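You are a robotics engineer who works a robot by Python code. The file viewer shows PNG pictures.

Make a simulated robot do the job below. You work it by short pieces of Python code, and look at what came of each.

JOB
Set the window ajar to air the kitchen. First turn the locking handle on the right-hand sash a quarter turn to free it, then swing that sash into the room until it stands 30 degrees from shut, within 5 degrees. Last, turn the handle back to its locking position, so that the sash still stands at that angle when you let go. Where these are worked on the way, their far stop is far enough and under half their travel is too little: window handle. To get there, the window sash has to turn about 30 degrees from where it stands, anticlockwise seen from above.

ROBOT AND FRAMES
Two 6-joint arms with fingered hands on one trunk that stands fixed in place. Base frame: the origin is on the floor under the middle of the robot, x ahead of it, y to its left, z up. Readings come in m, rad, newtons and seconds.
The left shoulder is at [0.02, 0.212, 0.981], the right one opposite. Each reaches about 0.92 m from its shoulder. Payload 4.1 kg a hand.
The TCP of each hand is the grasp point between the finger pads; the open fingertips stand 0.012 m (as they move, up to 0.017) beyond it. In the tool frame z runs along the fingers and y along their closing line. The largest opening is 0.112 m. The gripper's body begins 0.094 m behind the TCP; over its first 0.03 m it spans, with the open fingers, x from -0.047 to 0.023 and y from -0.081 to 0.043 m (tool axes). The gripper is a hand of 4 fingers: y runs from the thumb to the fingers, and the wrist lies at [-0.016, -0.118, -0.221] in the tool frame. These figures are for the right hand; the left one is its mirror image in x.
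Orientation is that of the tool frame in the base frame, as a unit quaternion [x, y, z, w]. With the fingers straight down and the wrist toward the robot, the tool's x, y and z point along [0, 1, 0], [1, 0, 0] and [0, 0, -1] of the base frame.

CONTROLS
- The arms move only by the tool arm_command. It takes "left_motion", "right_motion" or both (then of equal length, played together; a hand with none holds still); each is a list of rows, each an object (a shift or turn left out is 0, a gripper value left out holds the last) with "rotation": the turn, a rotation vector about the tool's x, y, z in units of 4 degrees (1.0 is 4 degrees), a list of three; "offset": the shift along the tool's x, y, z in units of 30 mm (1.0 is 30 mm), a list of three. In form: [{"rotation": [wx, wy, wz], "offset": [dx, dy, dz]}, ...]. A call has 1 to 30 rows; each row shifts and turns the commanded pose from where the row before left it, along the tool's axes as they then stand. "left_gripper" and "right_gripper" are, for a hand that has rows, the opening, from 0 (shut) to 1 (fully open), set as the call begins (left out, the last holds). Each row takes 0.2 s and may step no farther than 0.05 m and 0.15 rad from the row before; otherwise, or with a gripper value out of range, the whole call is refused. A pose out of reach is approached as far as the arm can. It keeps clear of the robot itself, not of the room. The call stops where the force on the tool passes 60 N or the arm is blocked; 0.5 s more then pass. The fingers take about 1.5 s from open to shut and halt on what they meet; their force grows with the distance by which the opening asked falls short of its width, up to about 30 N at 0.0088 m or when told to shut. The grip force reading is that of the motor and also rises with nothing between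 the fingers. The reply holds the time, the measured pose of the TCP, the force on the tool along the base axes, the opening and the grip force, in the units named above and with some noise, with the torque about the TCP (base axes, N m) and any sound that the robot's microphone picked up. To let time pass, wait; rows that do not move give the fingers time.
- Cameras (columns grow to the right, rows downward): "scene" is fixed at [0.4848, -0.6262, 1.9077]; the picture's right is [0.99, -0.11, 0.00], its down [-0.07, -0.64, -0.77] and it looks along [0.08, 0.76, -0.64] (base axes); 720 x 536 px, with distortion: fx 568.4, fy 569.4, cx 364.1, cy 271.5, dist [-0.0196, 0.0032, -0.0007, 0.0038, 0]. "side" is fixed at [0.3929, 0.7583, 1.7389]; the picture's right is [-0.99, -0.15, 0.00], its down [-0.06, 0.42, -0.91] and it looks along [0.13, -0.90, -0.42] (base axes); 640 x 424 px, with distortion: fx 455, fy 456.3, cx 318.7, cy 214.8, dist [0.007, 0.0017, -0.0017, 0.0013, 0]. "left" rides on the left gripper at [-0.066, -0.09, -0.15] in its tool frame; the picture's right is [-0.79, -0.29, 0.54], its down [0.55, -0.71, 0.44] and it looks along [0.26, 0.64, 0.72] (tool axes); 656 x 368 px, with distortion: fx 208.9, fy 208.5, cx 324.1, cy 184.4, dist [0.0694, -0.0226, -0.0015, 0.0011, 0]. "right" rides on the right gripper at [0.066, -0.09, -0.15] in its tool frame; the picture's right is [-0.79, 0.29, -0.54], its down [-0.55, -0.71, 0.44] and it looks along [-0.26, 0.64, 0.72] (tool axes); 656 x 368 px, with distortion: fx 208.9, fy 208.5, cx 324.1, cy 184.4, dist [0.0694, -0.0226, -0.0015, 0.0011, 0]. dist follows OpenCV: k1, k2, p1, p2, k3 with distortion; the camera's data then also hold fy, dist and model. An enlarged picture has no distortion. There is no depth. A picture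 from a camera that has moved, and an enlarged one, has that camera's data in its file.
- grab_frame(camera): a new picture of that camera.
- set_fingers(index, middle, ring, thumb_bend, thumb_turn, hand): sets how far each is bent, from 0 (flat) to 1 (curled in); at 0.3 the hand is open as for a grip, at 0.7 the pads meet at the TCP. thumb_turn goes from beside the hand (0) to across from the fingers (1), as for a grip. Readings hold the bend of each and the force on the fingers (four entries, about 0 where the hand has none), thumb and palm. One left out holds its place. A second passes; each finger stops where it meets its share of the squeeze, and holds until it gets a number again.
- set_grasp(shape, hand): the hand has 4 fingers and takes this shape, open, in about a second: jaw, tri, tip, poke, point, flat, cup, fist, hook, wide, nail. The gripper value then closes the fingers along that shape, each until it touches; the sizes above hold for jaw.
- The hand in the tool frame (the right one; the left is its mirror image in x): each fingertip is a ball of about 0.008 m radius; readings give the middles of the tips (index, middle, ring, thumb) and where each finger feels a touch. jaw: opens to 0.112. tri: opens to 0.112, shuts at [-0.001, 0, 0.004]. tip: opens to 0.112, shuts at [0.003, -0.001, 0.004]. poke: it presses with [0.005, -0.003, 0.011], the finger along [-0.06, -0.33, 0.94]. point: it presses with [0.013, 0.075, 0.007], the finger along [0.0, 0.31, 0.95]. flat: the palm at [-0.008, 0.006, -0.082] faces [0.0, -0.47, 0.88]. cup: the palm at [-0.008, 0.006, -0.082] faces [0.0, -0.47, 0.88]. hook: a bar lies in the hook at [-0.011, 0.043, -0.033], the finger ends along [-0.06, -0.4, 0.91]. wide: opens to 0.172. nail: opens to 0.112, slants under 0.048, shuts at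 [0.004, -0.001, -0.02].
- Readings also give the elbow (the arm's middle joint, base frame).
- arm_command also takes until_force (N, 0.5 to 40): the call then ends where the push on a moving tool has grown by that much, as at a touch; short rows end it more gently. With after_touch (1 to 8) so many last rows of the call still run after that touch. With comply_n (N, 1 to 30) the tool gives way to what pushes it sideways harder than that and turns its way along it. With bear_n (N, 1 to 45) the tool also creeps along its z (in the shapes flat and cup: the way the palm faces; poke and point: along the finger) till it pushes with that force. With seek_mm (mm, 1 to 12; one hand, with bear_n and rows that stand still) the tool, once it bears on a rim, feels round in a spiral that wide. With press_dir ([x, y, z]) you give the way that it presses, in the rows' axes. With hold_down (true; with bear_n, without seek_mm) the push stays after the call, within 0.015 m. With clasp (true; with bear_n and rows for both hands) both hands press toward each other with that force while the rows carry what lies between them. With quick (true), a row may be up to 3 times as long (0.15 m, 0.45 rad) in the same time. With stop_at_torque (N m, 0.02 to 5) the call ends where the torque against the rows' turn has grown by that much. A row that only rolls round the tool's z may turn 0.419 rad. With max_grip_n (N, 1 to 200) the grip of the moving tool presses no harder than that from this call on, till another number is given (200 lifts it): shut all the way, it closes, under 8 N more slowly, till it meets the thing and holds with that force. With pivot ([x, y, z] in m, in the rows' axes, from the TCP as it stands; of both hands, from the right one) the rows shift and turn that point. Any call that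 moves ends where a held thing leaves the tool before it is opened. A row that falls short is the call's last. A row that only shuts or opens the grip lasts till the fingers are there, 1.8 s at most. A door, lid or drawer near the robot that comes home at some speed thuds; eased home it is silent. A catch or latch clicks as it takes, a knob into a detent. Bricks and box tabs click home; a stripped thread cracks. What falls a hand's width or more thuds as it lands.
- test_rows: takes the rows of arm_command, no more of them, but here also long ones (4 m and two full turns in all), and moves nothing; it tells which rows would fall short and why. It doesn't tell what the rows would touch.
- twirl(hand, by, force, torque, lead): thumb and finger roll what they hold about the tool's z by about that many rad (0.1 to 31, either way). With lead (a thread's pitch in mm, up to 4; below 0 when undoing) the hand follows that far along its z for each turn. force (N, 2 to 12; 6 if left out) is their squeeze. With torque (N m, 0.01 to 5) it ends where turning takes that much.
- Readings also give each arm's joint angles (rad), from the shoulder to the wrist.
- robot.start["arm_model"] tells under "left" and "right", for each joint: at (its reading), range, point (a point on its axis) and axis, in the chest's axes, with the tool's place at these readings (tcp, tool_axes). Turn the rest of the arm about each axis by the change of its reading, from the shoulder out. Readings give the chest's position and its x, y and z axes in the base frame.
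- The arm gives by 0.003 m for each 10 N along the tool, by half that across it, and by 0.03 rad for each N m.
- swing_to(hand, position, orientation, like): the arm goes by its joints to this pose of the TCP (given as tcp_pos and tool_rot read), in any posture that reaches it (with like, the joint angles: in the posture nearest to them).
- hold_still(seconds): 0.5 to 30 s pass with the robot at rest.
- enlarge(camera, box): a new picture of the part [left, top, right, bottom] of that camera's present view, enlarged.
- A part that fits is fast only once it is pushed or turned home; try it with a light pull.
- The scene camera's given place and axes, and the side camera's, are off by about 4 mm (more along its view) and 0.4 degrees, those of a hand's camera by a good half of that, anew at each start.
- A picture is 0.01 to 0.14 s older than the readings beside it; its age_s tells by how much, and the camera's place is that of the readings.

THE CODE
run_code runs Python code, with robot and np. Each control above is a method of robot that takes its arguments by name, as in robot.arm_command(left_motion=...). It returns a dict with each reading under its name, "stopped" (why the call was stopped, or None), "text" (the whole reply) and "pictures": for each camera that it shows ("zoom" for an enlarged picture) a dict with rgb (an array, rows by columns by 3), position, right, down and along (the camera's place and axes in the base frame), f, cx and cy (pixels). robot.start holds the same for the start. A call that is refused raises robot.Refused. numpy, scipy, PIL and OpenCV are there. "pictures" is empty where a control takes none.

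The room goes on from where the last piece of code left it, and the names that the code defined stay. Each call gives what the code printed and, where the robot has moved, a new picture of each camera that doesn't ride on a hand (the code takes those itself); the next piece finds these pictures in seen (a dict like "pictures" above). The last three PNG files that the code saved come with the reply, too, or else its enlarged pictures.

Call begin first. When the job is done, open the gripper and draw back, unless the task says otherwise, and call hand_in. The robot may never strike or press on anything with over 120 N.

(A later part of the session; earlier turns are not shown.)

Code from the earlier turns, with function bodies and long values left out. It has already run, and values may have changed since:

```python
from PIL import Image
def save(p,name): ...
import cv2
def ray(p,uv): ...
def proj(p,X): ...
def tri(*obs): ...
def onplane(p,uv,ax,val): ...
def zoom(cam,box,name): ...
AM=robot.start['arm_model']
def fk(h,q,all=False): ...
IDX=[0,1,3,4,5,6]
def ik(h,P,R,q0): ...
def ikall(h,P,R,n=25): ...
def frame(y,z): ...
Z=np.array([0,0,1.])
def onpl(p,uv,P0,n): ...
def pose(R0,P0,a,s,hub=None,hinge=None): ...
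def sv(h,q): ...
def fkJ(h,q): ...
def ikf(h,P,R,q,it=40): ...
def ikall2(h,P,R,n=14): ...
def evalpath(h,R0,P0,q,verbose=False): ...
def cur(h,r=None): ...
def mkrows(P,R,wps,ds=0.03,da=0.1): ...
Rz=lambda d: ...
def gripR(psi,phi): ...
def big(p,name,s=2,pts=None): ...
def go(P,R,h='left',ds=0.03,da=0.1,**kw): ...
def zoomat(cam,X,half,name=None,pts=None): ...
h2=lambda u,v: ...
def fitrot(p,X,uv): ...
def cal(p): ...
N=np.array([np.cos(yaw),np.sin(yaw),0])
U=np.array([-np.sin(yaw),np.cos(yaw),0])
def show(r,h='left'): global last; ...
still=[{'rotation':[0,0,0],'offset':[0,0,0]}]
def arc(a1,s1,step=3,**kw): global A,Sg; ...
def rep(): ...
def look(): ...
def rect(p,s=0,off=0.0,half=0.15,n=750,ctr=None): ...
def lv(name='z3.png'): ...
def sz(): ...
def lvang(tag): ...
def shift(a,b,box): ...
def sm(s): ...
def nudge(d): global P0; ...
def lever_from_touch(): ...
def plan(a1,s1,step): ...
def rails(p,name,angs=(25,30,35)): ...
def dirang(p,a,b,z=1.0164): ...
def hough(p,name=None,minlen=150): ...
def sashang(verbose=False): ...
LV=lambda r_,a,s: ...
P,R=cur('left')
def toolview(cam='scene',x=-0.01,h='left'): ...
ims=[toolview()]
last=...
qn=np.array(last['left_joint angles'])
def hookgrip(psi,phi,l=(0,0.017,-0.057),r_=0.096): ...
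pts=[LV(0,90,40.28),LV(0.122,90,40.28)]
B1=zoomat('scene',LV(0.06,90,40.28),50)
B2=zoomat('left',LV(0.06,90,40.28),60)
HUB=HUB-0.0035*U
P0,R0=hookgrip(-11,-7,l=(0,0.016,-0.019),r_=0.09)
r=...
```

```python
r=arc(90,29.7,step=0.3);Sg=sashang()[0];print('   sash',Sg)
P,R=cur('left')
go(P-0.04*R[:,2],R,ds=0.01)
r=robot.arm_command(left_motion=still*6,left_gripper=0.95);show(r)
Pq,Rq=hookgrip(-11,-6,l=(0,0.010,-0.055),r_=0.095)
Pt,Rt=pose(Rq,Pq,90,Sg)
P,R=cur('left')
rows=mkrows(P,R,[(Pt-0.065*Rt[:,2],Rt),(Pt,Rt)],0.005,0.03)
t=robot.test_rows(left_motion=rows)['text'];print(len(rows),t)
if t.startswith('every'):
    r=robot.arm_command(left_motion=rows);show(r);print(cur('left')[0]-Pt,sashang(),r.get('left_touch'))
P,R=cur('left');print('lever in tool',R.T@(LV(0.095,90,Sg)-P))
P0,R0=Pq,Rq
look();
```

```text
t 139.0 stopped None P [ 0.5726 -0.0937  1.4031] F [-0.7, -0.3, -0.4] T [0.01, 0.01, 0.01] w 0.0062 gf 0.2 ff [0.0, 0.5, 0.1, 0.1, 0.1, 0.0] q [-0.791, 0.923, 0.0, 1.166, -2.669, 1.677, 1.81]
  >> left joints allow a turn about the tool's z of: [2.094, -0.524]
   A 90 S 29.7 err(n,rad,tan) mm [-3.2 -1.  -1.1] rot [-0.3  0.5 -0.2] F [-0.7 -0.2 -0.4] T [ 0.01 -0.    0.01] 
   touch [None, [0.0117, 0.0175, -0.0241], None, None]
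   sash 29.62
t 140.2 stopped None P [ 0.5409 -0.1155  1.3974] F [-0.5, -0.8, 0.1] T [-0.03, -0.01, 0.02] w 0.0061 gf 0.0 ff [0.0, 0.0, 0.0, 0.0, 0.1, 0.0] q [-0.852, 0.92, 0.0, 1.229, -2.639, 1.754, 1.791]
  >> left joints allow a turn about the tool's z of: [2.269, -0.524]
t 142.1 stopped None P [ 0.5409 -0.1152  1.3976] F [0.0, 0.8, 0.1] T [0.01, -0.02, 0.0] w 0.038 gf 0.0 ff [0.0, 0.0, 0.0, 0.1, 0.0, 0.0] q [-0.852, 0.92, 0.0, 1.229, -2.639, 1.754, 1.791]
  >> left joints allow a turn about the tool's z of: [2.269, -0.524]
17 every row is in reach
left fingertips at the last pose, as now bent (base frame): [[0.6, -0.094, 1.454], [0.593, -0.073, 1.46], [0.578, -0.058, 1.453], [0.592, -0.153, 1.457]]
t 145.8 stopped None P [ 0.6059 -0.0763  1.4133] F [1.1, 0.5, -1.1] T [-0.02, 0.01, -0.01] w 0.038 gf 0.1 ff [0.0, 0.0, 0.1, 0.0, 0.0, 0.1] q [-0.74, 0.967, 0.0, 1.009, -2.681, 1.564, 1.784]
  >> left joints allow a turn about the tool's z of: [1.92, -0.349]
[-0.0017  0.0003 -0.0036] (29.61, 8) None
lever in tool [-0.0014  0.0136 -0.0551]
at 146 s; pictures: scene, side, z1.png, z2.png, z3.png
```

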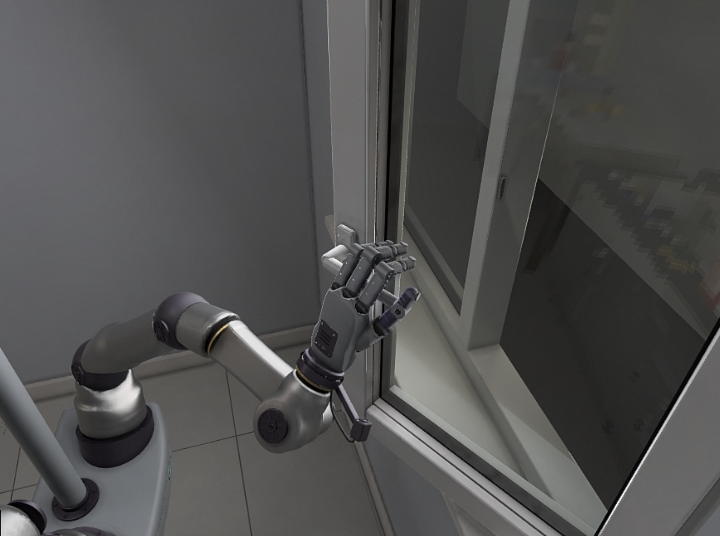

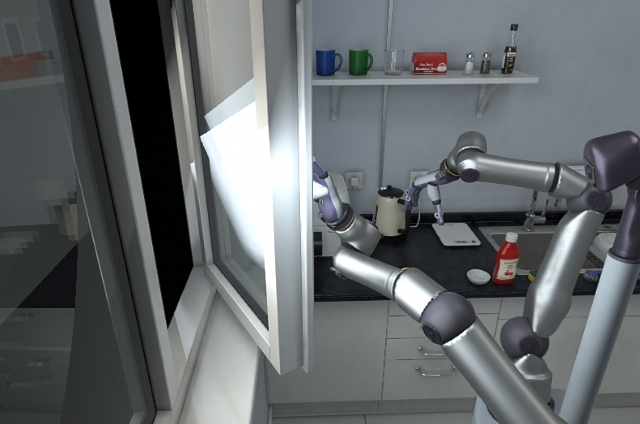

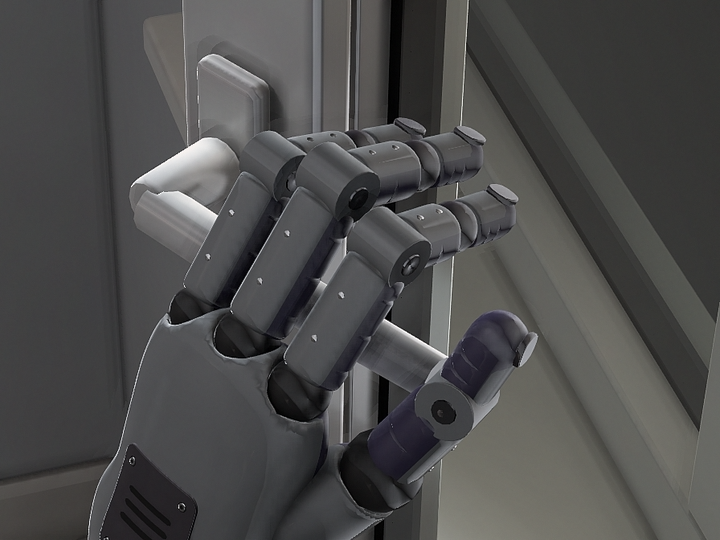

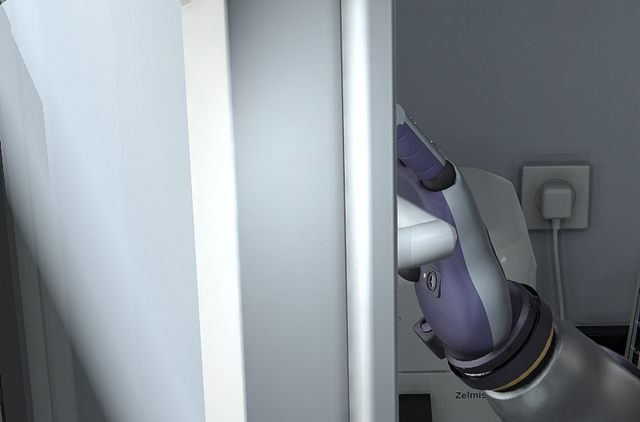

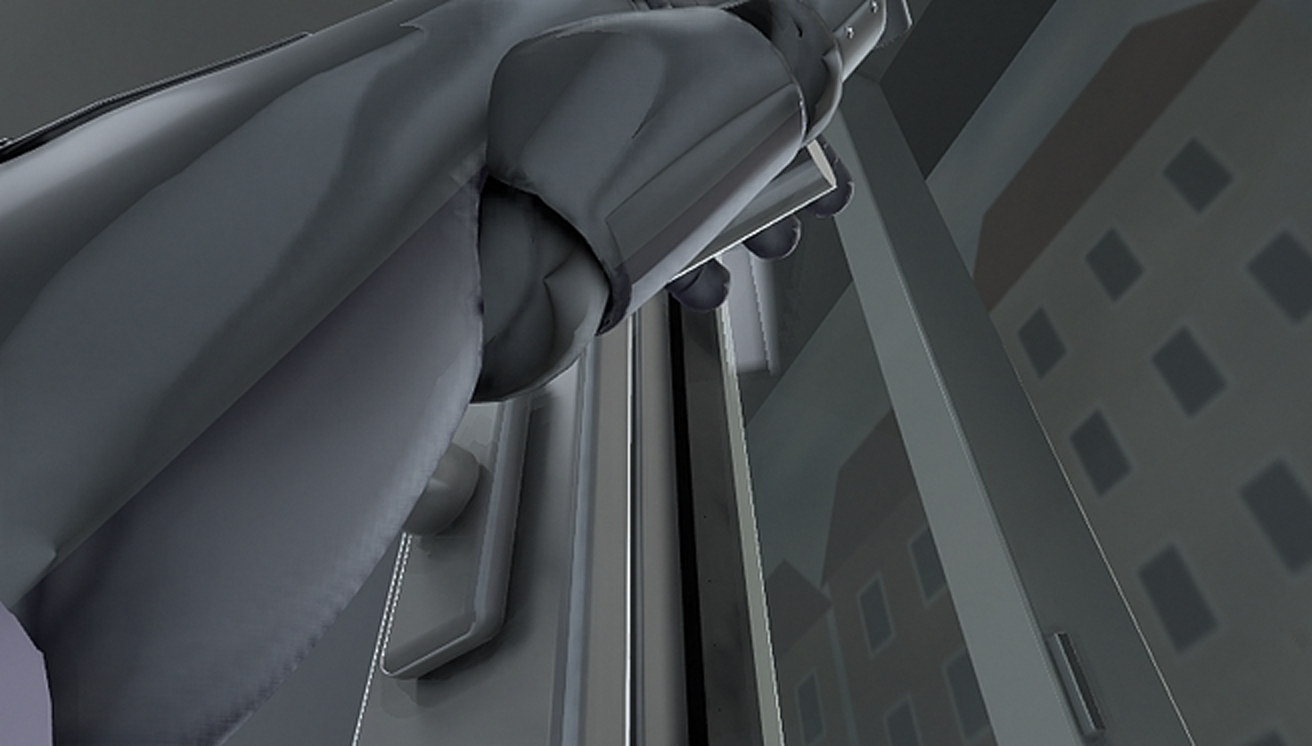

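```python
for g in (0.6,0.4,0.3,0.22,0.15):
    r=robot.arm_command(left_motion=still*3,left_gripper=g);last=r
    print(g,r['stopped'],r['left_grip_width'],r['left_force'],r['left_finger forces'],r.get('left_touch'),sashang())
for k in range(3):
    nudge(np.array([0,0,-0.004]));print('   sash',sashang(),last['left_fingertips'][:3])
look();
```

```text
0.6 None 0.0243 [-0.2, 0.3, 1.0] [0.2, 0.0, 0.0, 0.0, 0.0, 0.0] None (29.61, 8)
0.4 None 0.016 [1.1, 0.7, -0.7] [0.0, 0.1, 0.0, 0.0, 0.0, 0.1] None (29.6, 7)
0.3 None 0.0121 [1.2, 0.3, -0.9] [0.1, 0.0, 0.1, 0.0, 0.0, 0.0] None (29.61, 8)
0.22 None 0.0106 [-0.4, 0.3, 0.5] [0.0, 0.0, 0.0, 0.0, 0.0, 0.0] None (29.61, 8)
0.15 None 0.008 [0.6, 0.8, 0.5] [1.4, 0.0, 0.0, 0.1, 0.0, 0.0] [[-0.0097, 0.0146, -0.0431], None, None, None] (29.61, 8)
t 152.6 stopped None P [ 0.6074 -0.0767  1.4095] F [0.5, 0.4, 0.4] T [-0.05, 0.03, -0.03] w 0.0084 gf 3.8 ff [1.0, 0.0, 0.0, 0.1, 0.1, 0.0] q [-0.738, 0.969, 0.0, 1.023, -2.681, 1.573, 1.791]
  >> left joints allow a turn about the tool's z of: [1.92, -0.349]
   A 90 S 29.62 err(n,rad,tan) mm [-0.2 -0.1 -3.4] rot [ 0.2 -0.2 -0.2] F [0.6 0.  0.4] T [-0.02 -0.06 -0.03] 
   touch [[-0.0102, 0.0193, -0.0443], None, None, None]
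   sash (29.87, 8) [[-0.0069, -0.0019, -0.0335], [0.0113, -0.0044, -0.0296], [0.028, -0.0071, -0.0339]]
t 153.7 stopped None P [ 0.6064 -0.0757  1.4056] F [1.9, -0.9, 4.8] T [-0.05, 0.3, 0.15] w 0.008 gf 5.9 ff [2.8, 0.0, 3.0, 0.0, 0.0, 0.0] q [-0.738, 0.963, 0.0, 1.042, -2.676, 1.588, 1.794]
  >> left joints allow a turn about the tool's z of: [2.094, -0.349]
   A 90 S 29.62 err(n,rad,tan) mm [-0.3 -1.5 -3.3] rot [ 0.4 -0.5  0.2] F [0.9 1.9 4.8] T [ 0.15 -0.26  0.15] 
   touch [[-0.0103, 0.0227, -0.0429], None, [0.0319, 0.0303, -0.0598], None]
   sash (29.87, 8) [[-0.0069, -0.0019, -0.0335], [0.011, -0.0054, -0.0324], [0.0291, -0.0061, -0.0338]]
t 154.4 stopped None P [ 0.6054 -0.0754  1.4052] F [1.2, -3.0, 11.6] T [-0.17, 0.74, 0.24] w 0.0073 gf 4.8 ff [4.4, 0.3, 7.9, 0.0, 0.0, 0.1] q [-0.738, 0.962, 0.0, 1.047, -2.669, 1.59, 1.792]
  >> left joints allow a turn about the tool's z of: [2.094, -0.349]
   A 90 S 29.62 err(n,rad,tan) mm [-0.9 -2.4  0.3] rot [ 0.5 -0.7  0.2] F [-1.   3.1 11.6] T [ 0.35 -0.68  0.24] 
   touch [[-0.0103, 0.0238, -0.0422], [0.0109, 0.0317, -0.0556], [0.0328, 0.0312, -0.0608], None]
   sash (29.9, 8) [[-0.0069, -0.0019, -0.0335], [0.0108, -0.0073, -0.0348], [0.0291, -0.0061, -0.0338]]
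at 154 s; pictures: scene, side, z1.png, z2.png, z3.png
```

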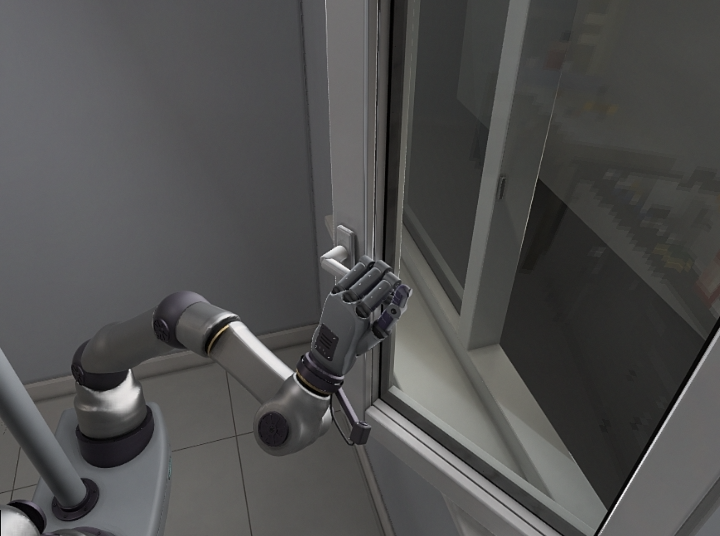

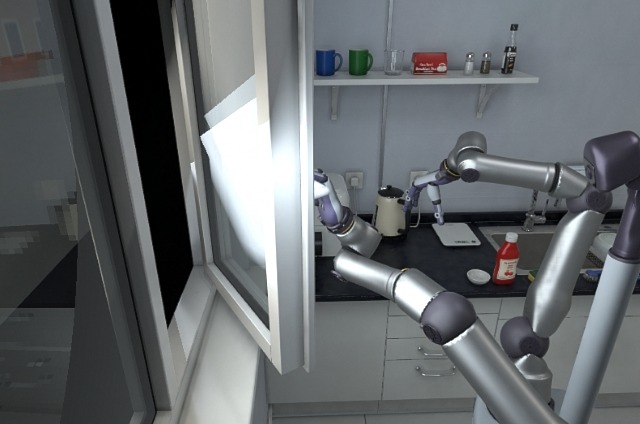

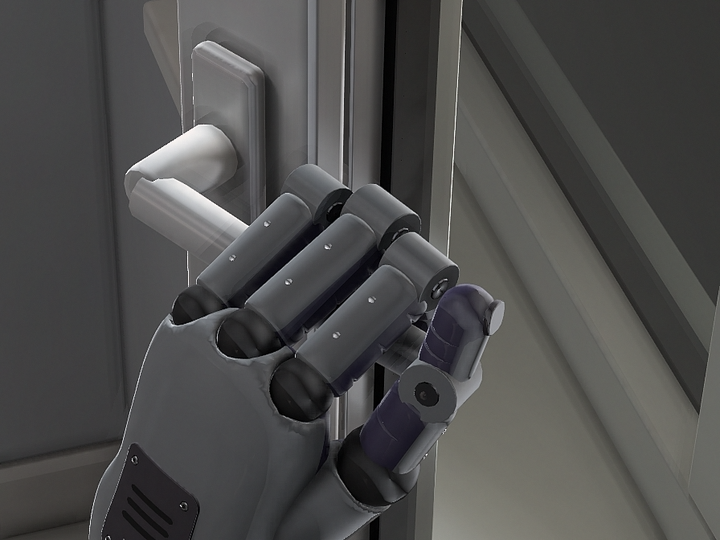

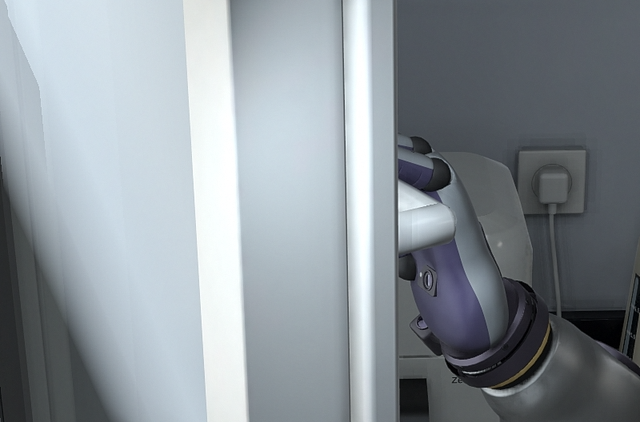

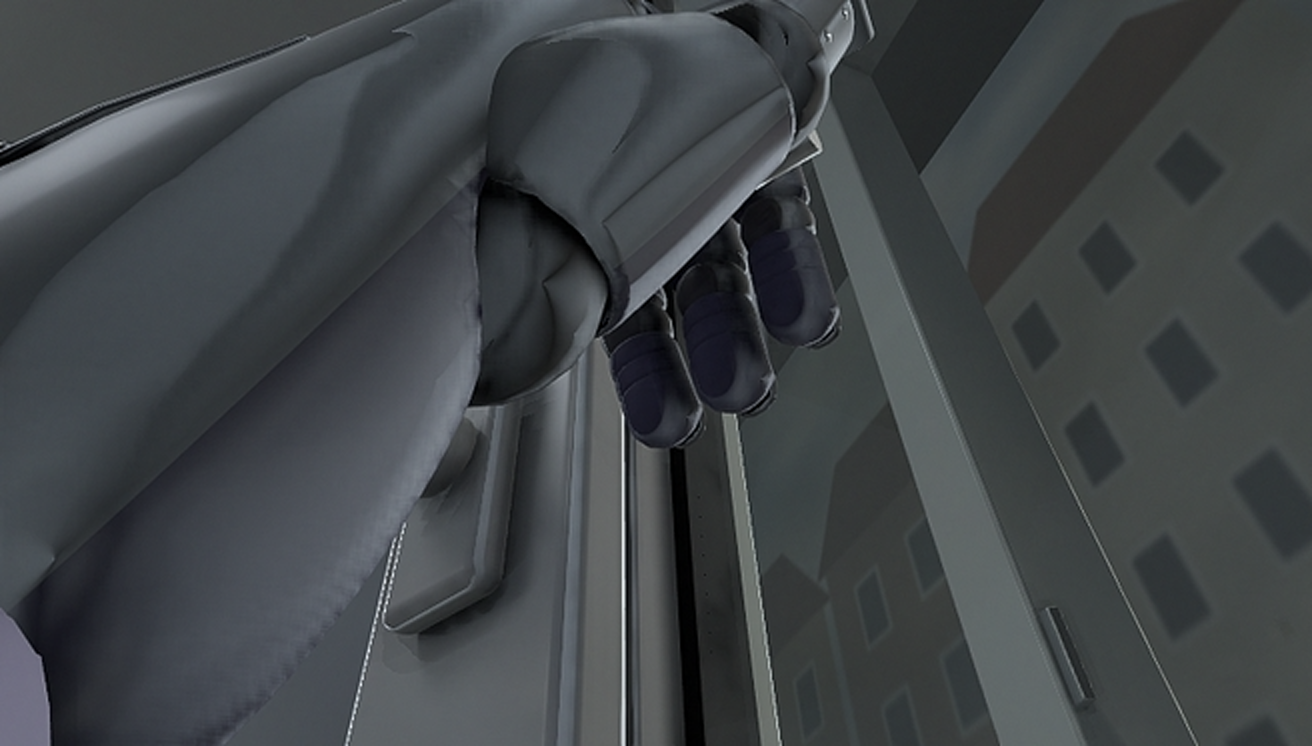

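```python
def lev2():
    P,R=cur('left');X=P+R@np.array([-0.01,0.023,-0.05]);d=Rz(Sg).T@(X-pose(R0,HUB,0,Sg)[0])
    return round(float(np.degrees(np.arctan2(-d@U,-d[2]))),1),round(float(np.hypot(d@U,d[2])),4)
print(lev2())
for a in (86,82,77,70,62):
    r=arc(a,Sg,step=1);sa=sashang();print('   sash',sa,'lever',lev2())
    if r['stopped'] or np.linalg.norm(r['left_force'])>42 or abs(sa[0]-30)>2: break
look();
```

```text
(91.3, 0.1034)
t 155.7 stopped None P [ 0.605  -0.074   1.4008] F [4.7, -3.8, 23.5] T [-0.58, 1.25, 0.49] w 0.0077 gf 5.4 ff [13.9, 4.3, 6.5, 0.0, 0.0, 0.0] q [-0.747, 0.92, 0.0, 1.122, -2.646, 1.58, 1.759]
  >> left joints allow a turn about the tool's z of: [2.094, -0.524]
   A 86 S 29.62 err(n,rad,tan) mm [-0.3 -2.8  2.7] rot [ 0.1 -2.   0.4] F [ 1.2  4.3 23.9] T [ 0.36 -1.36  0.4 ] 
   touch [[-0.0124, 0.0337, -0.0527], [0.0107, 0.0322, -0.0549], [0.0325, 0.031, -0.0586], None]
   sash (29.89, 8) lever (89.4, 0.1032)
t 157.0 stopped None P [ 0.603  -0.0726  1.3981] F [7.0, -5.3, 28.7] T [-1.03, 1.38, 0.57] w 0.0082 gf 6.4 ff [23.5, 6.1, 3.3, 0.1, 0.7, 0.0] q [-0.749, 0.878, 0.0, 1.196, -2.637, 1.555, 1.728]
  >> left joints allow a turn about the tool's z of: [2.094, -0.524]
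   A 82 S 29.62 err(n,rad,tan) mm [-1.  -4.4  6.5] rot [-0.3 -2.6  0.5] F [ 2.   4.5 29.6] T [ 0.1  -1.78  0.33] 
   touch [[-0.0117, 0.0349, -0.0526], [0.0105, 0.0329, -0.0559], [0.0321, 0.0301, -0.0601], [-0.035, 0.0305, -0.0543]]
   sash (29.88, 8) lever (87.9, 0.102)
t 158.3 stopped None P [ 0.6008 -0.0722  1.39  ] F [8.3, -7.9, 30.2] T [-0.96, 1.39, 0.74] w 0.0082 gf 6.8 ff [23.6, 6.1, 4.4, 0.0, 0.7, 0.0] q [-0.749, 0.829, 0.0, 1.295, -2.637, 1.538, 1.689]
  >> left joints allow a turn about the tool's z of: [2.094, -0.698]
   A 77 S 29.62 err(n,rad,tan) mm [-2.4 -4.2  6.7] rot [-0.2 -2.6  0.6] F [ 1.3  4.3 32. ] T [ 0.16 -1.81  0.34] 
   touch [[-0.012, 0.0354, -0.0536], [0.0094, 0.0326, -0.0554], [0.0318, 0.0307, -0.0595], [-0.0354, 0.031, -0.054]]
   sash (30.06, 8) lever (83.0, 0.1023)
t 160.2 stopped None P [ 0.5967 -0.068   1.3768] F [10.1, -10.9, 30.6] T [-0.78, 1.57, 0.97] w 0.0077 gf 6.1 ff [22.5, 7.0, 8.1, 0.1, 0.5, 0.0] q [-0.744, 0.763, 0.0, 1.419, -2.637, 1.497, 1.637]
  >> left joints allow a turn about the tool's z of: [1.92, -1.047]
   A 70 S 29.62 err(n,rad,tan) mm [-2.8 -5.4  4.1] rot [-0.1 -2.8  0.5] F [ 0.7  3.5 33.8] T [ 0.41 -1.93  0.33] 
   touch [[-0.0118, 0.0346, -0.0528], [0.0104, 0.0324, -0.0548], [0.0327, 0.031, -0.0593], [-0.0346, 0.0319, -0.0541]]
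   sash (30.04, 8) lever (74.7, 0.1008)
t 162.1 stopped None P [ 0.5942 -0.0626  1.366 ] F [10.8, -9.5, 29.5] T [-0.83, 1.46, 0.98] w 0.0077 gf 5.7 ff [22.8, 6.9, 8.0, 0.1, 0.2, 0.1] q [-0.742, 0.695, 0.0, 1.532, -2.627, 1.435, 1.562]
  >> left joints allow a turn about the tool's z of: [1.92, -1.222]
   A 62 S 29.62 err(n,rad,tan) mm [-1.3 -5.3  5.2] rot [-0.  -2.9  0.2] F [ 2.2 -1.3 32.7] T [ 0.3  -1.92  0.09] 
   touch [[-0.0119, 0.0348, -0.053], [0.0099, 0.033, -0.0553], [0.0328, 0.0312, -0.0596], [-0.0348, 0.0312, -0.0543]]
   sash (30.01, 8) lever (67.4, 0.1008)
at 162 s; pictures: scene, side, z1.png, z2.png, z3.png
```

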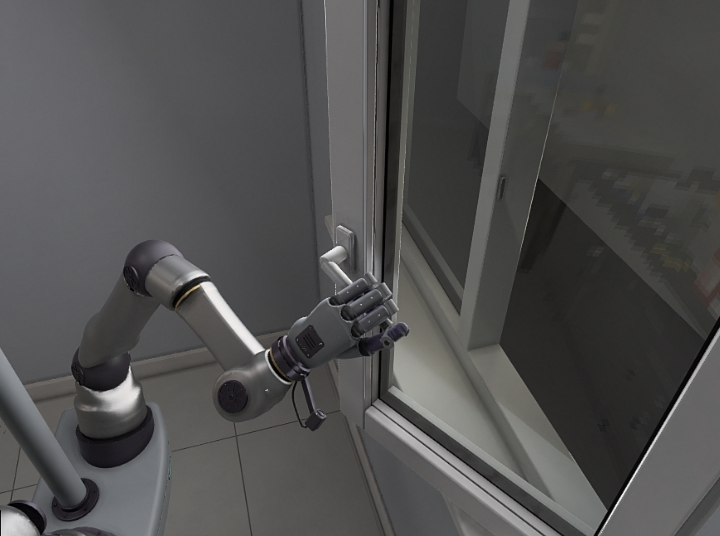

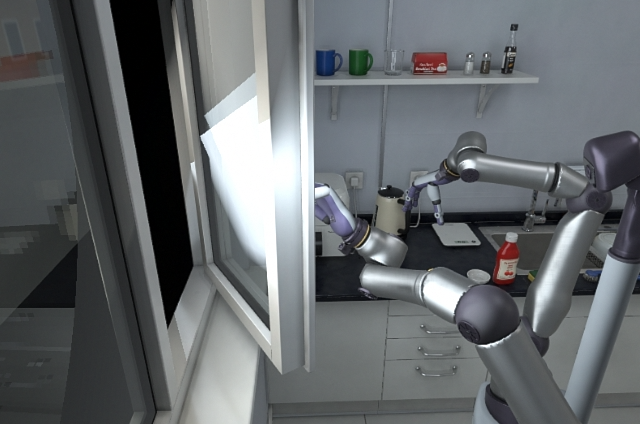

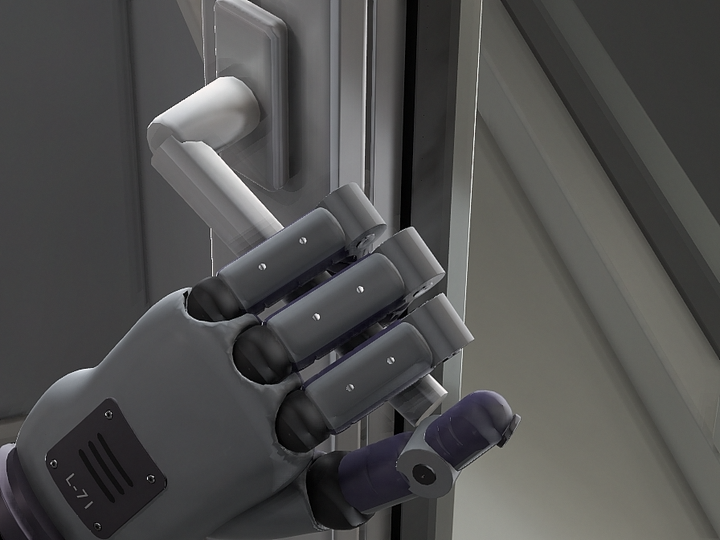

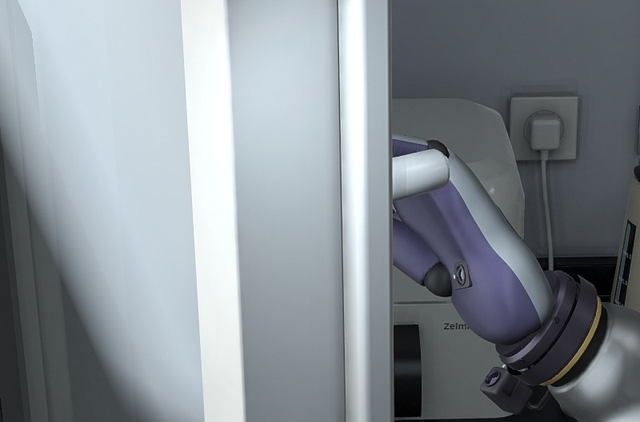

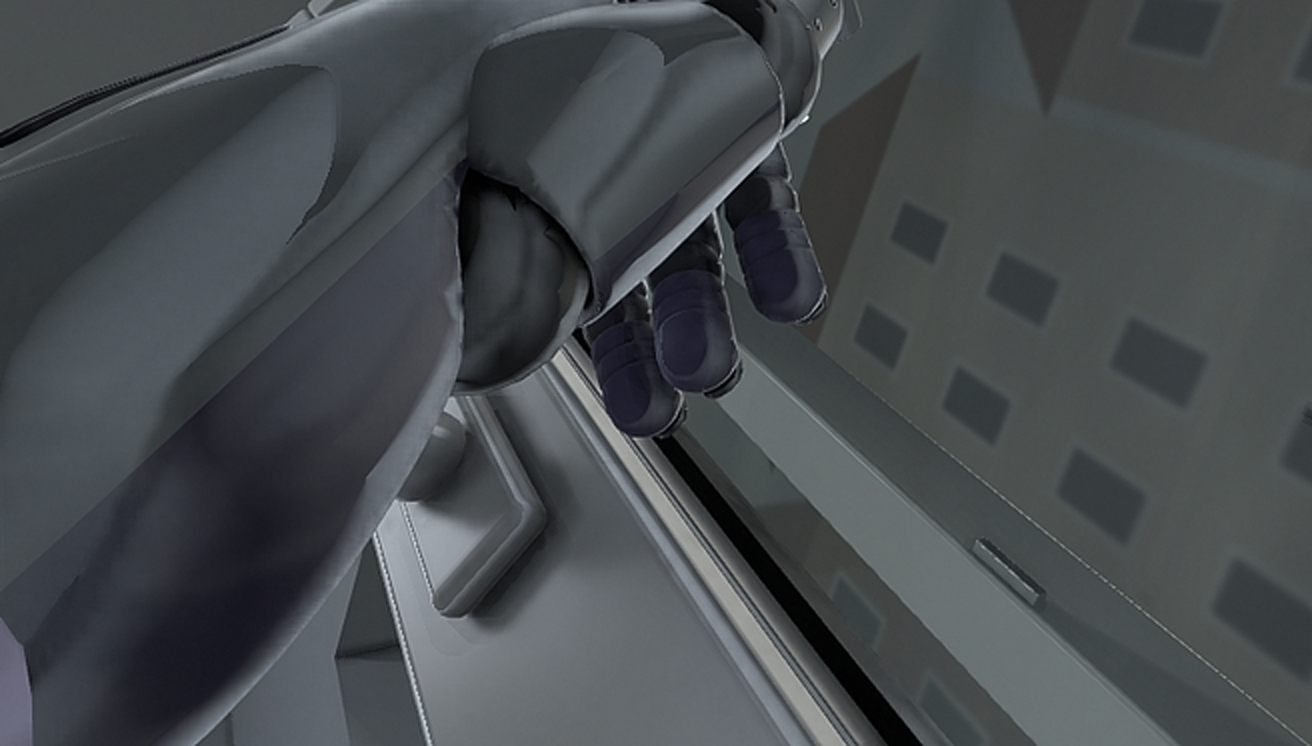

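```python
for a in (52,42,32,22,12,4):
    r=arc(a,Sg,step=1.25);sa=sashang();lv2=lev2();print('   sash',sa,'lever',lv2)
    if r['stopped'] or np.linalg.norm(r['left_force'])>42 or abs(sa[0]-30)>2 or lv2[0]<12: break
look();
```

```text
t 164.1 stopped None P [ 0.5863 -0.0548  1.35  ] F [14.0, -11.5, 28.3] T [-0.77, 1.34, 1.18] w 0.0077 gf 5.8 ff [22.8, 6.9, 9.4, 0.0, 0.1, 0.0] q [-0.738, 0.609, 0.0, 1.653, -2.606, 1.339, 1.457]
  >> left joints allow a turn about the tool's z of: [1.92, -1.571]
   A 52 S 29.62 err(n,rad,tan) mm [-2.3 -4.5  2.4] rot [-0.  -2.8 -0.1] F [ 3.3 -3.4 33.3] T [ 0.27 -1.93 -0.01] 
   touch [[-0.012, 0.0351, -0.053], [0.0109, 0.0332, -0.0547], [0.0328, 0.031, -0.0591], None]
   sash (29.9, 7) lever (55.8, 0.1011)
t 166.1 stopped None P [ 0.5771 -0.045   1.3389] F [14.2, -14.3, 28.4] T [-0.63, 1.3, 1.32] w 0.0077 gf 6.2 ff [21.5, 7.1, 12.9, 0.1, 0.1, 0.1] q [-0.74, 0.525, 0.0, 1.747, -2.567, 1.225, 1.335]
  >> left joints allow a turn about the tool's z of: [1.92, -1.92]
   A 42 S 29.62 err(n,rad,tan) mm [-3.1 -5.1  1.9] rot [-0.1 -2.8 -0.3] F [ 1.7 -7.7 33.9] T [ 0.35 -1.92 -0.16] 
   touch [[-0.0123, 0.0352, -0.0531], [0.0107, 0.033, -0.0553], [0.0334, 0.0321, -0.0588], None]
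   sash (29.87, 8) lever (45.4, 0.1002)
t 168.2 stopped None P [ 0.5706 -0.0336  1.3302] F [14.6, -15.2, 28.2] T [-0.73, 1.23, 1.33] w 0.0077 gf 5.8 ff [21.5, 7.0, 12.7, 0.0, 0.0, 0.0] q [-0.745, 0.454, 0.0, 1.806, -2.501, 1.112, 1.183]
  >> left joints allow a turn about the tool's z of: [1.92, -1.745]
   A 32 S 29.62 err(n,rad,tan) mm [-0.7 -4.4  3.1] rot [-0.5 -2.7 -0.4] F [  1.4 -12.8  32.8] T [ 0.23 -1.88 -0.49] 
   touch [[-0.0114, 0.0349, -0.0535], [0.0114, 0.0331, -0.0546], [0.0326, 0.0323, -0.059], None]
   sash (29.62, 7) lever (36.1, 0.1008)
t 170.0 stopped None P [ 0.5597 -0.0209  1.3226] F [16.4, -16.4, 28.0] T [-0.68, 1.08, 1.47] w 0.0077 gf 5.5 ff [22.0, 6.7, 13.4, 0.0, 0.1, 0.0] q [-0.761, 0.384, 0.0, 1.847, -2.386, 0.991, 0.988]
  >> left joints allow a turn about the tool's z of: [1.745, -1.745]
   A 22 S 29.62 err(n,rad,tan) mm [-0.9 -3.7  1.6] rot [-0.5 -2.7 -0.8] F [  2.  -17.3  31.9] T [ 0.17 -1.84 -0.62] 
   touch [[-0.0104, 0.0274, -0.0424], [0.0109, 0.0333, -0.0548], [0.0334, 0.0318, -0.0592], None]
   sash (29.61, 7) lever (25.2, 0.1011)
t 171.9 stopped None P [ 0.5497 -0.007   1.3197] F [18.2, -18.0, 28.4] T [-0.77, 0.93, 1.53] w 0.0078 gf 6.0 ff [23.0, 6.5, 13.6, 0.0, 0.0, 0.0] q [-0.791, 0.326, 0.0, 1.862, -2.208, 0.899, 0.737]
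  >> left joints allow a turn about the tool's z of: [1.745, -1.745]
   A 12 S 29.62 err(n,rad,tan) mm [ 0.4 -4.1  1.3] rot [-0.4 -2.9 -1.1] F [  2.4 -22.5  30.8] T [ 0.01 -1.75 -0.86] 
   touch [[-0.0109, 0.0283, -0.0415], [0.0106, 0.0327, -0.0548], [0.0323, 0.0327, -0.059], None]
   sash (29.51, 8) lever (15.2, 0.1003)
t 173.7 stopped None P [0.5414 0.0025 1.3157] F [21.0, -19.7, 23.3] T [-0.71, 0.72, 1.59] w 0.0077 gf 5.8 ff [25.7, 5.8, 11.0, 0.0, 0.0, 0.1] q [-0.822, 0.293, 0.0, 1.85, -2.028, 0.85, 0.497]
  >> left joints allow a turn about the tool's z of: [1.745, -1.92]
   A 4 S 29.62 err(n,rad,tan) mm [ 0.1 -0.6  2. ] rot [-0.1 -2.7 -1.4] F [  3.4 -21.2  30.1] T [-0.08 -1.66 -0.89] 
   touch [[-0.0102, 0.0277, -0.0412], [0.011, 0.0323, -0.0542], [0.033, 0.032, -0.0591], None]
   sash (29.56, 7) lever (7.3, 0.1037)
at 174 s; pictures: scene, side, z1.png, z2.png, z3.png
```

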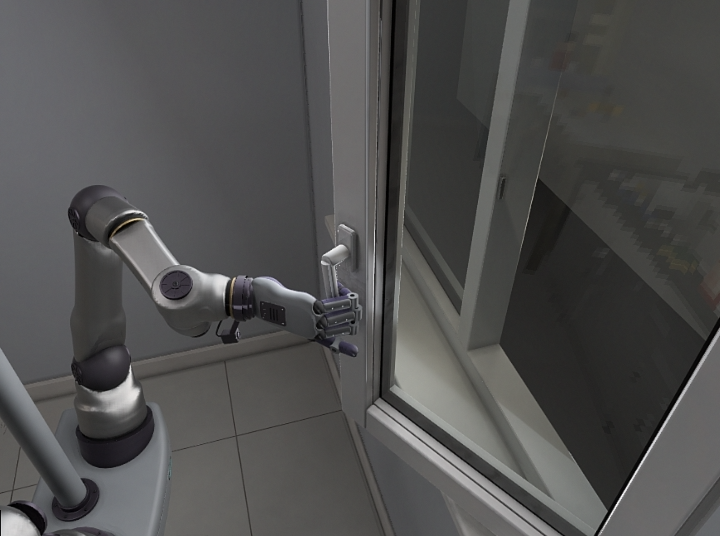

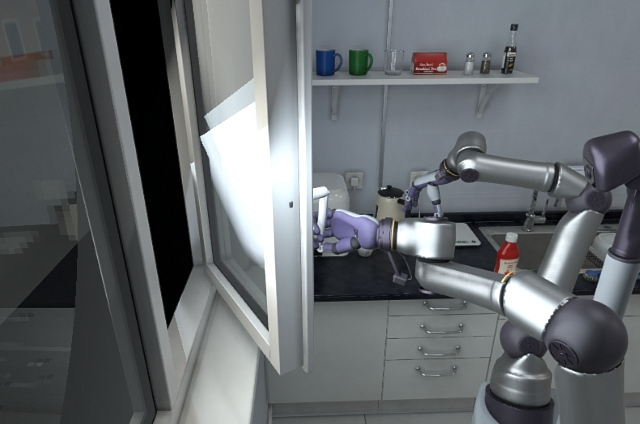

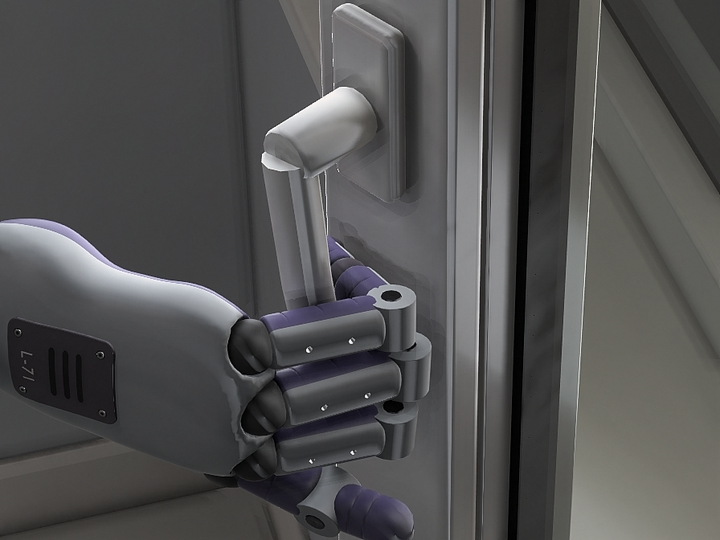

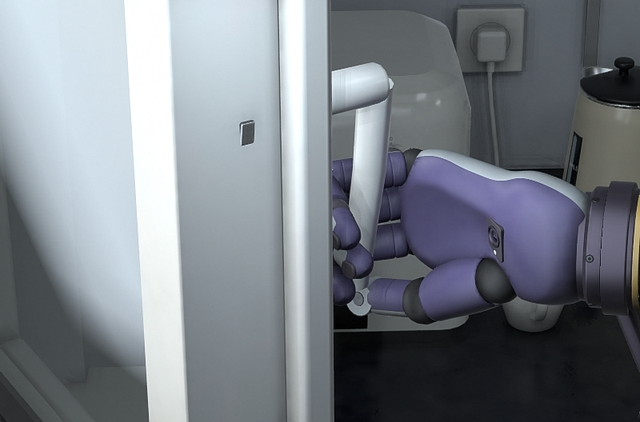

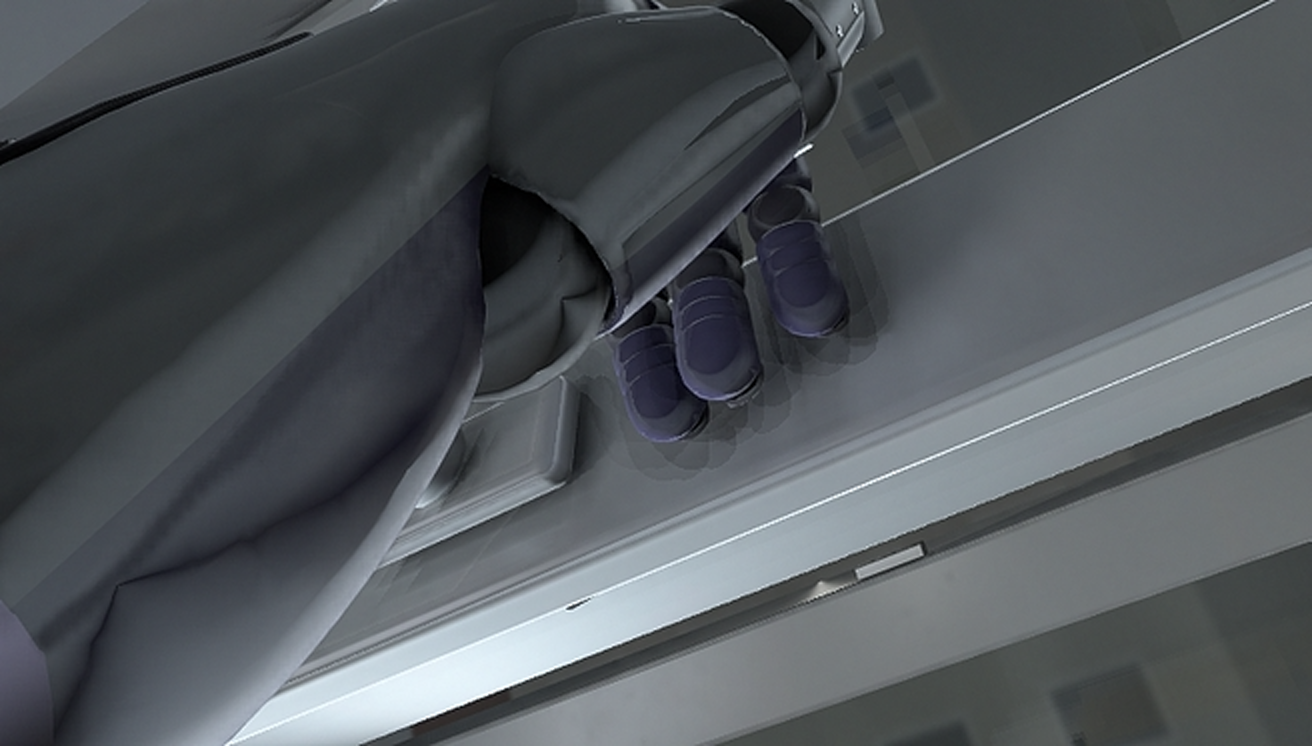

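```python
nudge(np.array([0,0,0.005]))
def sc(): return robot.enlarge(camera='scene',box=[300,235,380,325])['pictures']['zoom']
prev=sc();frames=[prev]
for a in (1,-1.5,-3.5,-5,-6.5,-8):
    r=arc(a,Sg,step=0.75);sa=sashang();lv2=lev2();print('   sash',sa,'lever',lv2);frames.append(sc())
    Ft=-(np.array(r['left_force'])@(Rz(Sg)@U))
    if r['stopped'] or Ft>37 or abs(sa[0]-30)>2: break
Image.fromarray(np.hstack([f['rgb'][:,230:440] for f in frames])).save('z1.png')
```

```text
t 174.6 stopped None P [0.5411 0.0018 1.3169] F [18.0, -17.4, 12.0] T [-0.33, 0.41, 1.45] w 0.0076 gf 5.3 ff [23.0, 4.8, 8.5, 0.0, 0.1, 0.1] q [-0.822, 0.293, 0.0, 1.85, -2.028, 0.845, 0.483]
  >> left joints allow a turn about the tool's z of: [1.571, -1.92]
   A 4 S 29.62 err(n,rad,tan) mm [-0.6  3.3  2. ] rot [ 0.4 -2.4 -0.9] F [  2.6 -10.2  25.7] T [ 0.01 -1.48 -0.42] 
   touch [[-0.0109, 0.0285, -0.0413], [0.0108, 0.0329, -0.0546], [0.0335, 0.0308, -0.0589], None]
t 175.7 stopped None P [0.5377 0.004  1.3177] F [20.6, -20.2, 9.9] T [-0.28, 0.28, 1.65] w 0.0076 gf 5.4 ff [26.5, 5.6, 6.8, 0.1, 0.0, 0.0] q [-0.838, 0.29, 0.0, 1.836, -1.958, 0.846, 0.393]
  >> left joints allow a turn about the tool's z of: [1.571, -1.92]
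   A 1 S 29.62 err(n,rad,tan) mm [-1.8  2.7  3.4] rot [-0.1 -2.7 -0.7] F [ 2.8 -9.4 28.9] T [-0.03 -1.66 -0.37] 
   touch [[-0.0113, 0.0287, -0.0421], [0.0096, 0.0331, -0.0553], [0.0334, 0.0315, -0.0586], None]
   sash (29.65, 8) lever (5.3, 0.1028)
t 176.7 stopped None P [0.5361 0.0064 1.318 ] F [22.2, -21.2, 12.2] T [-0.28, 0.39, 1.76] w 0.0076 gf 5.5 ff [25.4, 6.5, 9.3, 0.0, 0.0, 0.0] q [-0.846, 0.281, 0.0, 1.829, -1.902, 0.838, 0.319]
  >> left joints allow a turn about the tool's z of: [1.571, -2.094]
   A -1.5 S 29.62 err(n,rad,tan) mm [-1.4  2.7  4.8] rot [-0.2 -2.3 -0.8] F [  3.4 -13.   30.2] T [ 0.04 -1.75 -0.52] 
   touch [[-0.0108, 0.0285, -0.0417], [0.0102, 0.0331, -0.055], [0.0332, 0.0311, -0.0593], None]
   sash (29.64, 8) lever (3.5, 0.1028)
t 177.4 stopped None P [0.5333 0.0089 1.317 ] F [21.0, -20.6, 10.1] T [-0.28, 0.2, 1.68] w 0.0076 gf 6.0 ff [27.1, 5.8, 7.0, 0.1, 0.0, 0.0] q [-0.86, 0.278, 0.0, 1.815, -1.841, 0.838, 0.241]
  >> left joints allow a turn about the tool's z of: [1.571, -2.094]
   A -3.5 S 29.62 err(n,rad,tan) mm [-2.   4.1  4.6] rot [-0.  -2.2 -0.8] F [  2.9 -11.9  28.6] T [-0.09 -1.66 -0.44] 
   touch [[-0.0108, 0.0295, -0.0423], [0.0108, 0.033, -0.0547], [0.0338, 0.0308, -0.0582], None]
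   sash (29.69, 7) lever (1.2, 0.1042)
t 178.0 stopped None P [0.5329 0.0116 1.3184] F [21.1, -21.3, 9.0] T [-0.24, 0.23, 1.66] w 0.0076 gf 5.5 ff [26.6, 6.0, 7.3, 0.0, 0.0, 0.0] q [-0.867, 0.274, 0.0, 1.808, -1.801, 0.84, 0.19]
  >> left joints allow a turn about the tool's z of: [1.571, -2.094]
   A -5 S 29.62 err(n,rad,tan) mm [-0.6  3.1  4.8] rot [-0.1 -2.1 -0.9] F [  2.5 -11.6  29. ] T [-0.04 -1.62 -0.47] 
   touch [[-0.0119, 0.0343, -0.0526], [0.0098, 0.0324, -0.0546], [0.0324, 0.0311, -0.0595], None]
   sash (29.71, 7) lever (-0.2, 0.1031)
t 178.8 stopped None P [0.5308 0.0132 1.3181] F [23.8, -23.8, 8.5] T [-0.29, 0.15, 1.91] w 0.0078 gf 5.8 ff [30.4, 6.8, 6.7, 0.0, 0.0, 0.1] q [-0.876, 0.276, 0.0, 1.794, -1.759, 0.85, 0.138]
  >> left joints allow a turn about the tool's z of: [1.396, -2.094]
   A -6.5 S 29.62 err(n,rad,tan) mm [-1.1  3.8  4.8] rot [-0.1 -2.4 -0.9] F [  2.9 -12.2  32.4] T [-0.13 -1.86 -0.52] 
   touch [[-0.012, 0.0343, -0.0527], [0.0103, 0.0325, -0.0547], [0.0328, 0.0302, -0.0589], None]
   sash (29.71, 7) lever (-1.6, 0.1038)
t 179.4 stopped None P [0.5306 0.0129 1.3194] F [26.3, -25.5, 9.8] T [-0.42, 0.07, 2.12] w 0.0079 gf 6.1 ff [34.9, 7.5, 4.9, 0.0, 0.0, 0.0] q [-0.888, 0.283, 0.0, 1.775, -1.717, 0.867, 0.089]
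  >> left joints allow a turn about the tool's z of: [1.396, -2.094]
   A -8 S 29.62 err(n,rad,tan) mm [-1.5  2.6  7.4] rot [-0.2 -3.  -0.9] F [  3.8 -14.8  34.7] T [-0.28 -2.05 -0.62] 
   touch [[-0.0117, 0.0355, -0.0523], [0.0095, 0.0322, -0.0543], [0.0324, 0.0297, -0.0597], None]
   sash (29.71, 7) lever (-1.3, 0.1029)
at 179 s; pictures: scene, side, z1.png
```

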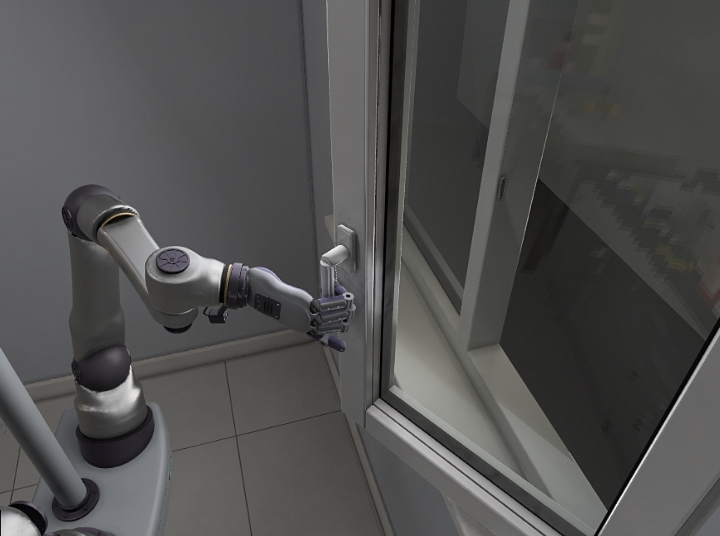

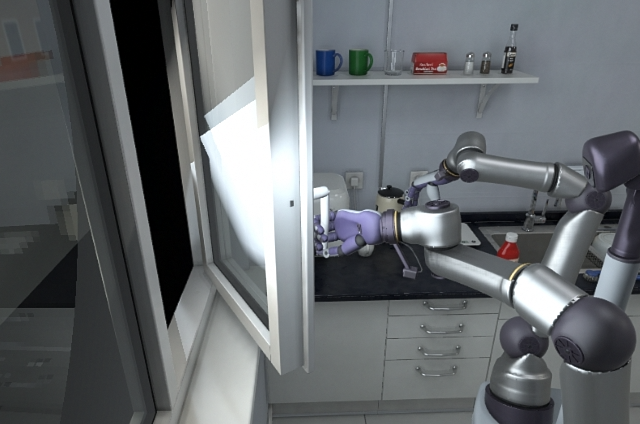

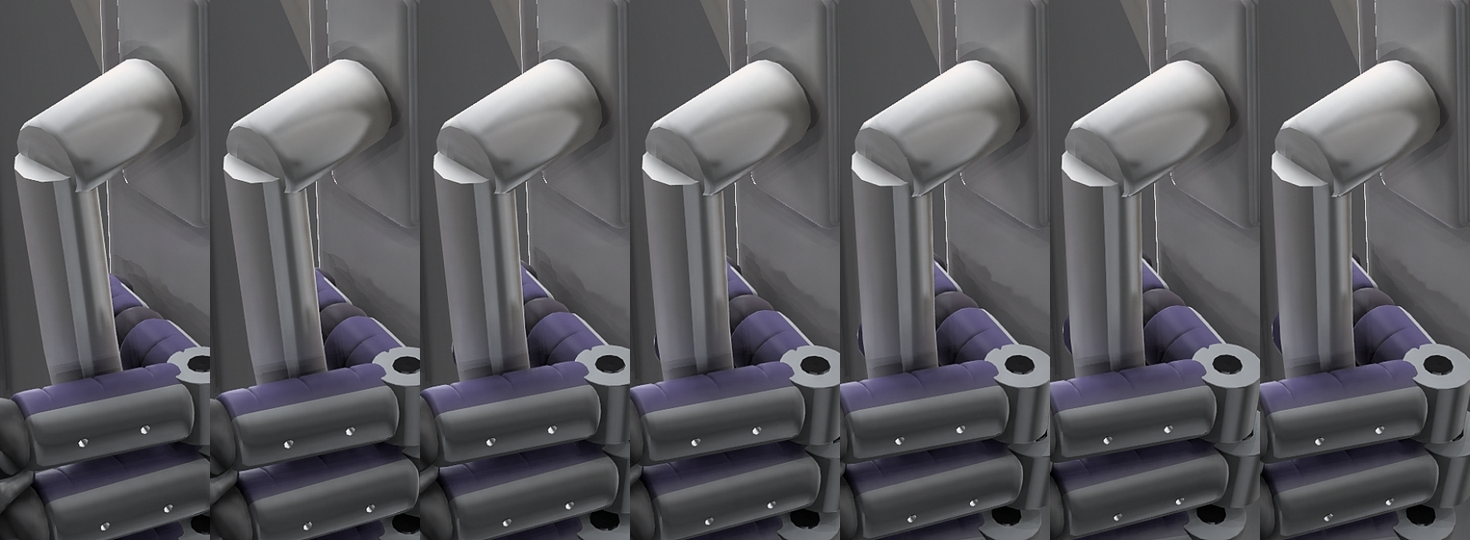

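```python
P,R=cur('left');Lw=P+R@np.array([-0.012,0.0265,-0.051]);print(Lw,LV(0.104,0,29.7))
r=arc(0,Sg,step=1);print(sashang())
Pc,Rc=pose(R0,P0,0,Sg)
Pt=Lw-Rc@np.array([-0.012,0.014,-0.056]);print(Pt-Pc)
nudge(Pt-Pc);print(sashang())
P,R=cur('left');print('lever in tool',R.T@(Lw-P))
look();
```

```text
[ 0.4998 -0.0364  1.3111] [ 0.4983 -0.0369  1.3123]
t 181.4 stopped None P [0.5335 0.0092 1.3167] F [8.2, -6.0, 3.1] T [0.15, 0.18, 0.57] w 0.0067 gf 2.6 ff [7.9, 0.8, 7.1, 0.0, 0.1, 0.0] q [-0.827, 0.262, 0.0, 1.862, -1.96, 0.806, 0.361]
  >> left joints allow a turn about the tool's z of: [1.571, -1.92]
   A 0 S 29.62 err(n,rad,tan) mm [-1.6  3.8 -1.6] rot [ 0.6 -0.7 -0.2] F [ 2.4 -3.1  9.9] T [ 0.23 -0.57 -0.04] 
   touch [[-0.0093, 0.0239, -0.0436], [0.0111, 0.0314, -0.0552], [0.033, 0.0311, -0.0588], None]
(29.68, 8)
[ 0.0071 -0.0056 -0.0033]
t 183.2 stopped stopped in row 6 (left hand): the held thing left the tool; the commanded pose is now the measured one P [0.5401 0.0061 1.314 ] F [1.1, -0.3, 0.5] T [0.02, 0.02, 0.05] w 0.0061 gf 0.1 ff [0.0, 0.0, 0.3, 0.0, 0.0, 0.1] q [-0.81, 0.271, 0.0, 1.859, -1.995, 0.782, 0.389]
  >> left joints allow a turn about the tool's z of: [1.571, -2.094]
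  >> stopped in row 6 (left hand): the held thing left the tool; the commanded pose is now the measured one
   A 0 S 29.62 err(n,rad,tan) mm [-0.4  3.2 -3.8] rot [ 0.   0.1 -0.2] F [ 0.6 -0.5  0.9] T [ 0.03 -0.05 -0.  ] 
   touch [None, None, [0.0333, 0.0267, -0.062], None]
(29.74, 7)
lever in tool [-0.0089  0.0177 -0.0552]
at 183 s; pictures: scene, side, z1.png, z2.png, z3.png
```

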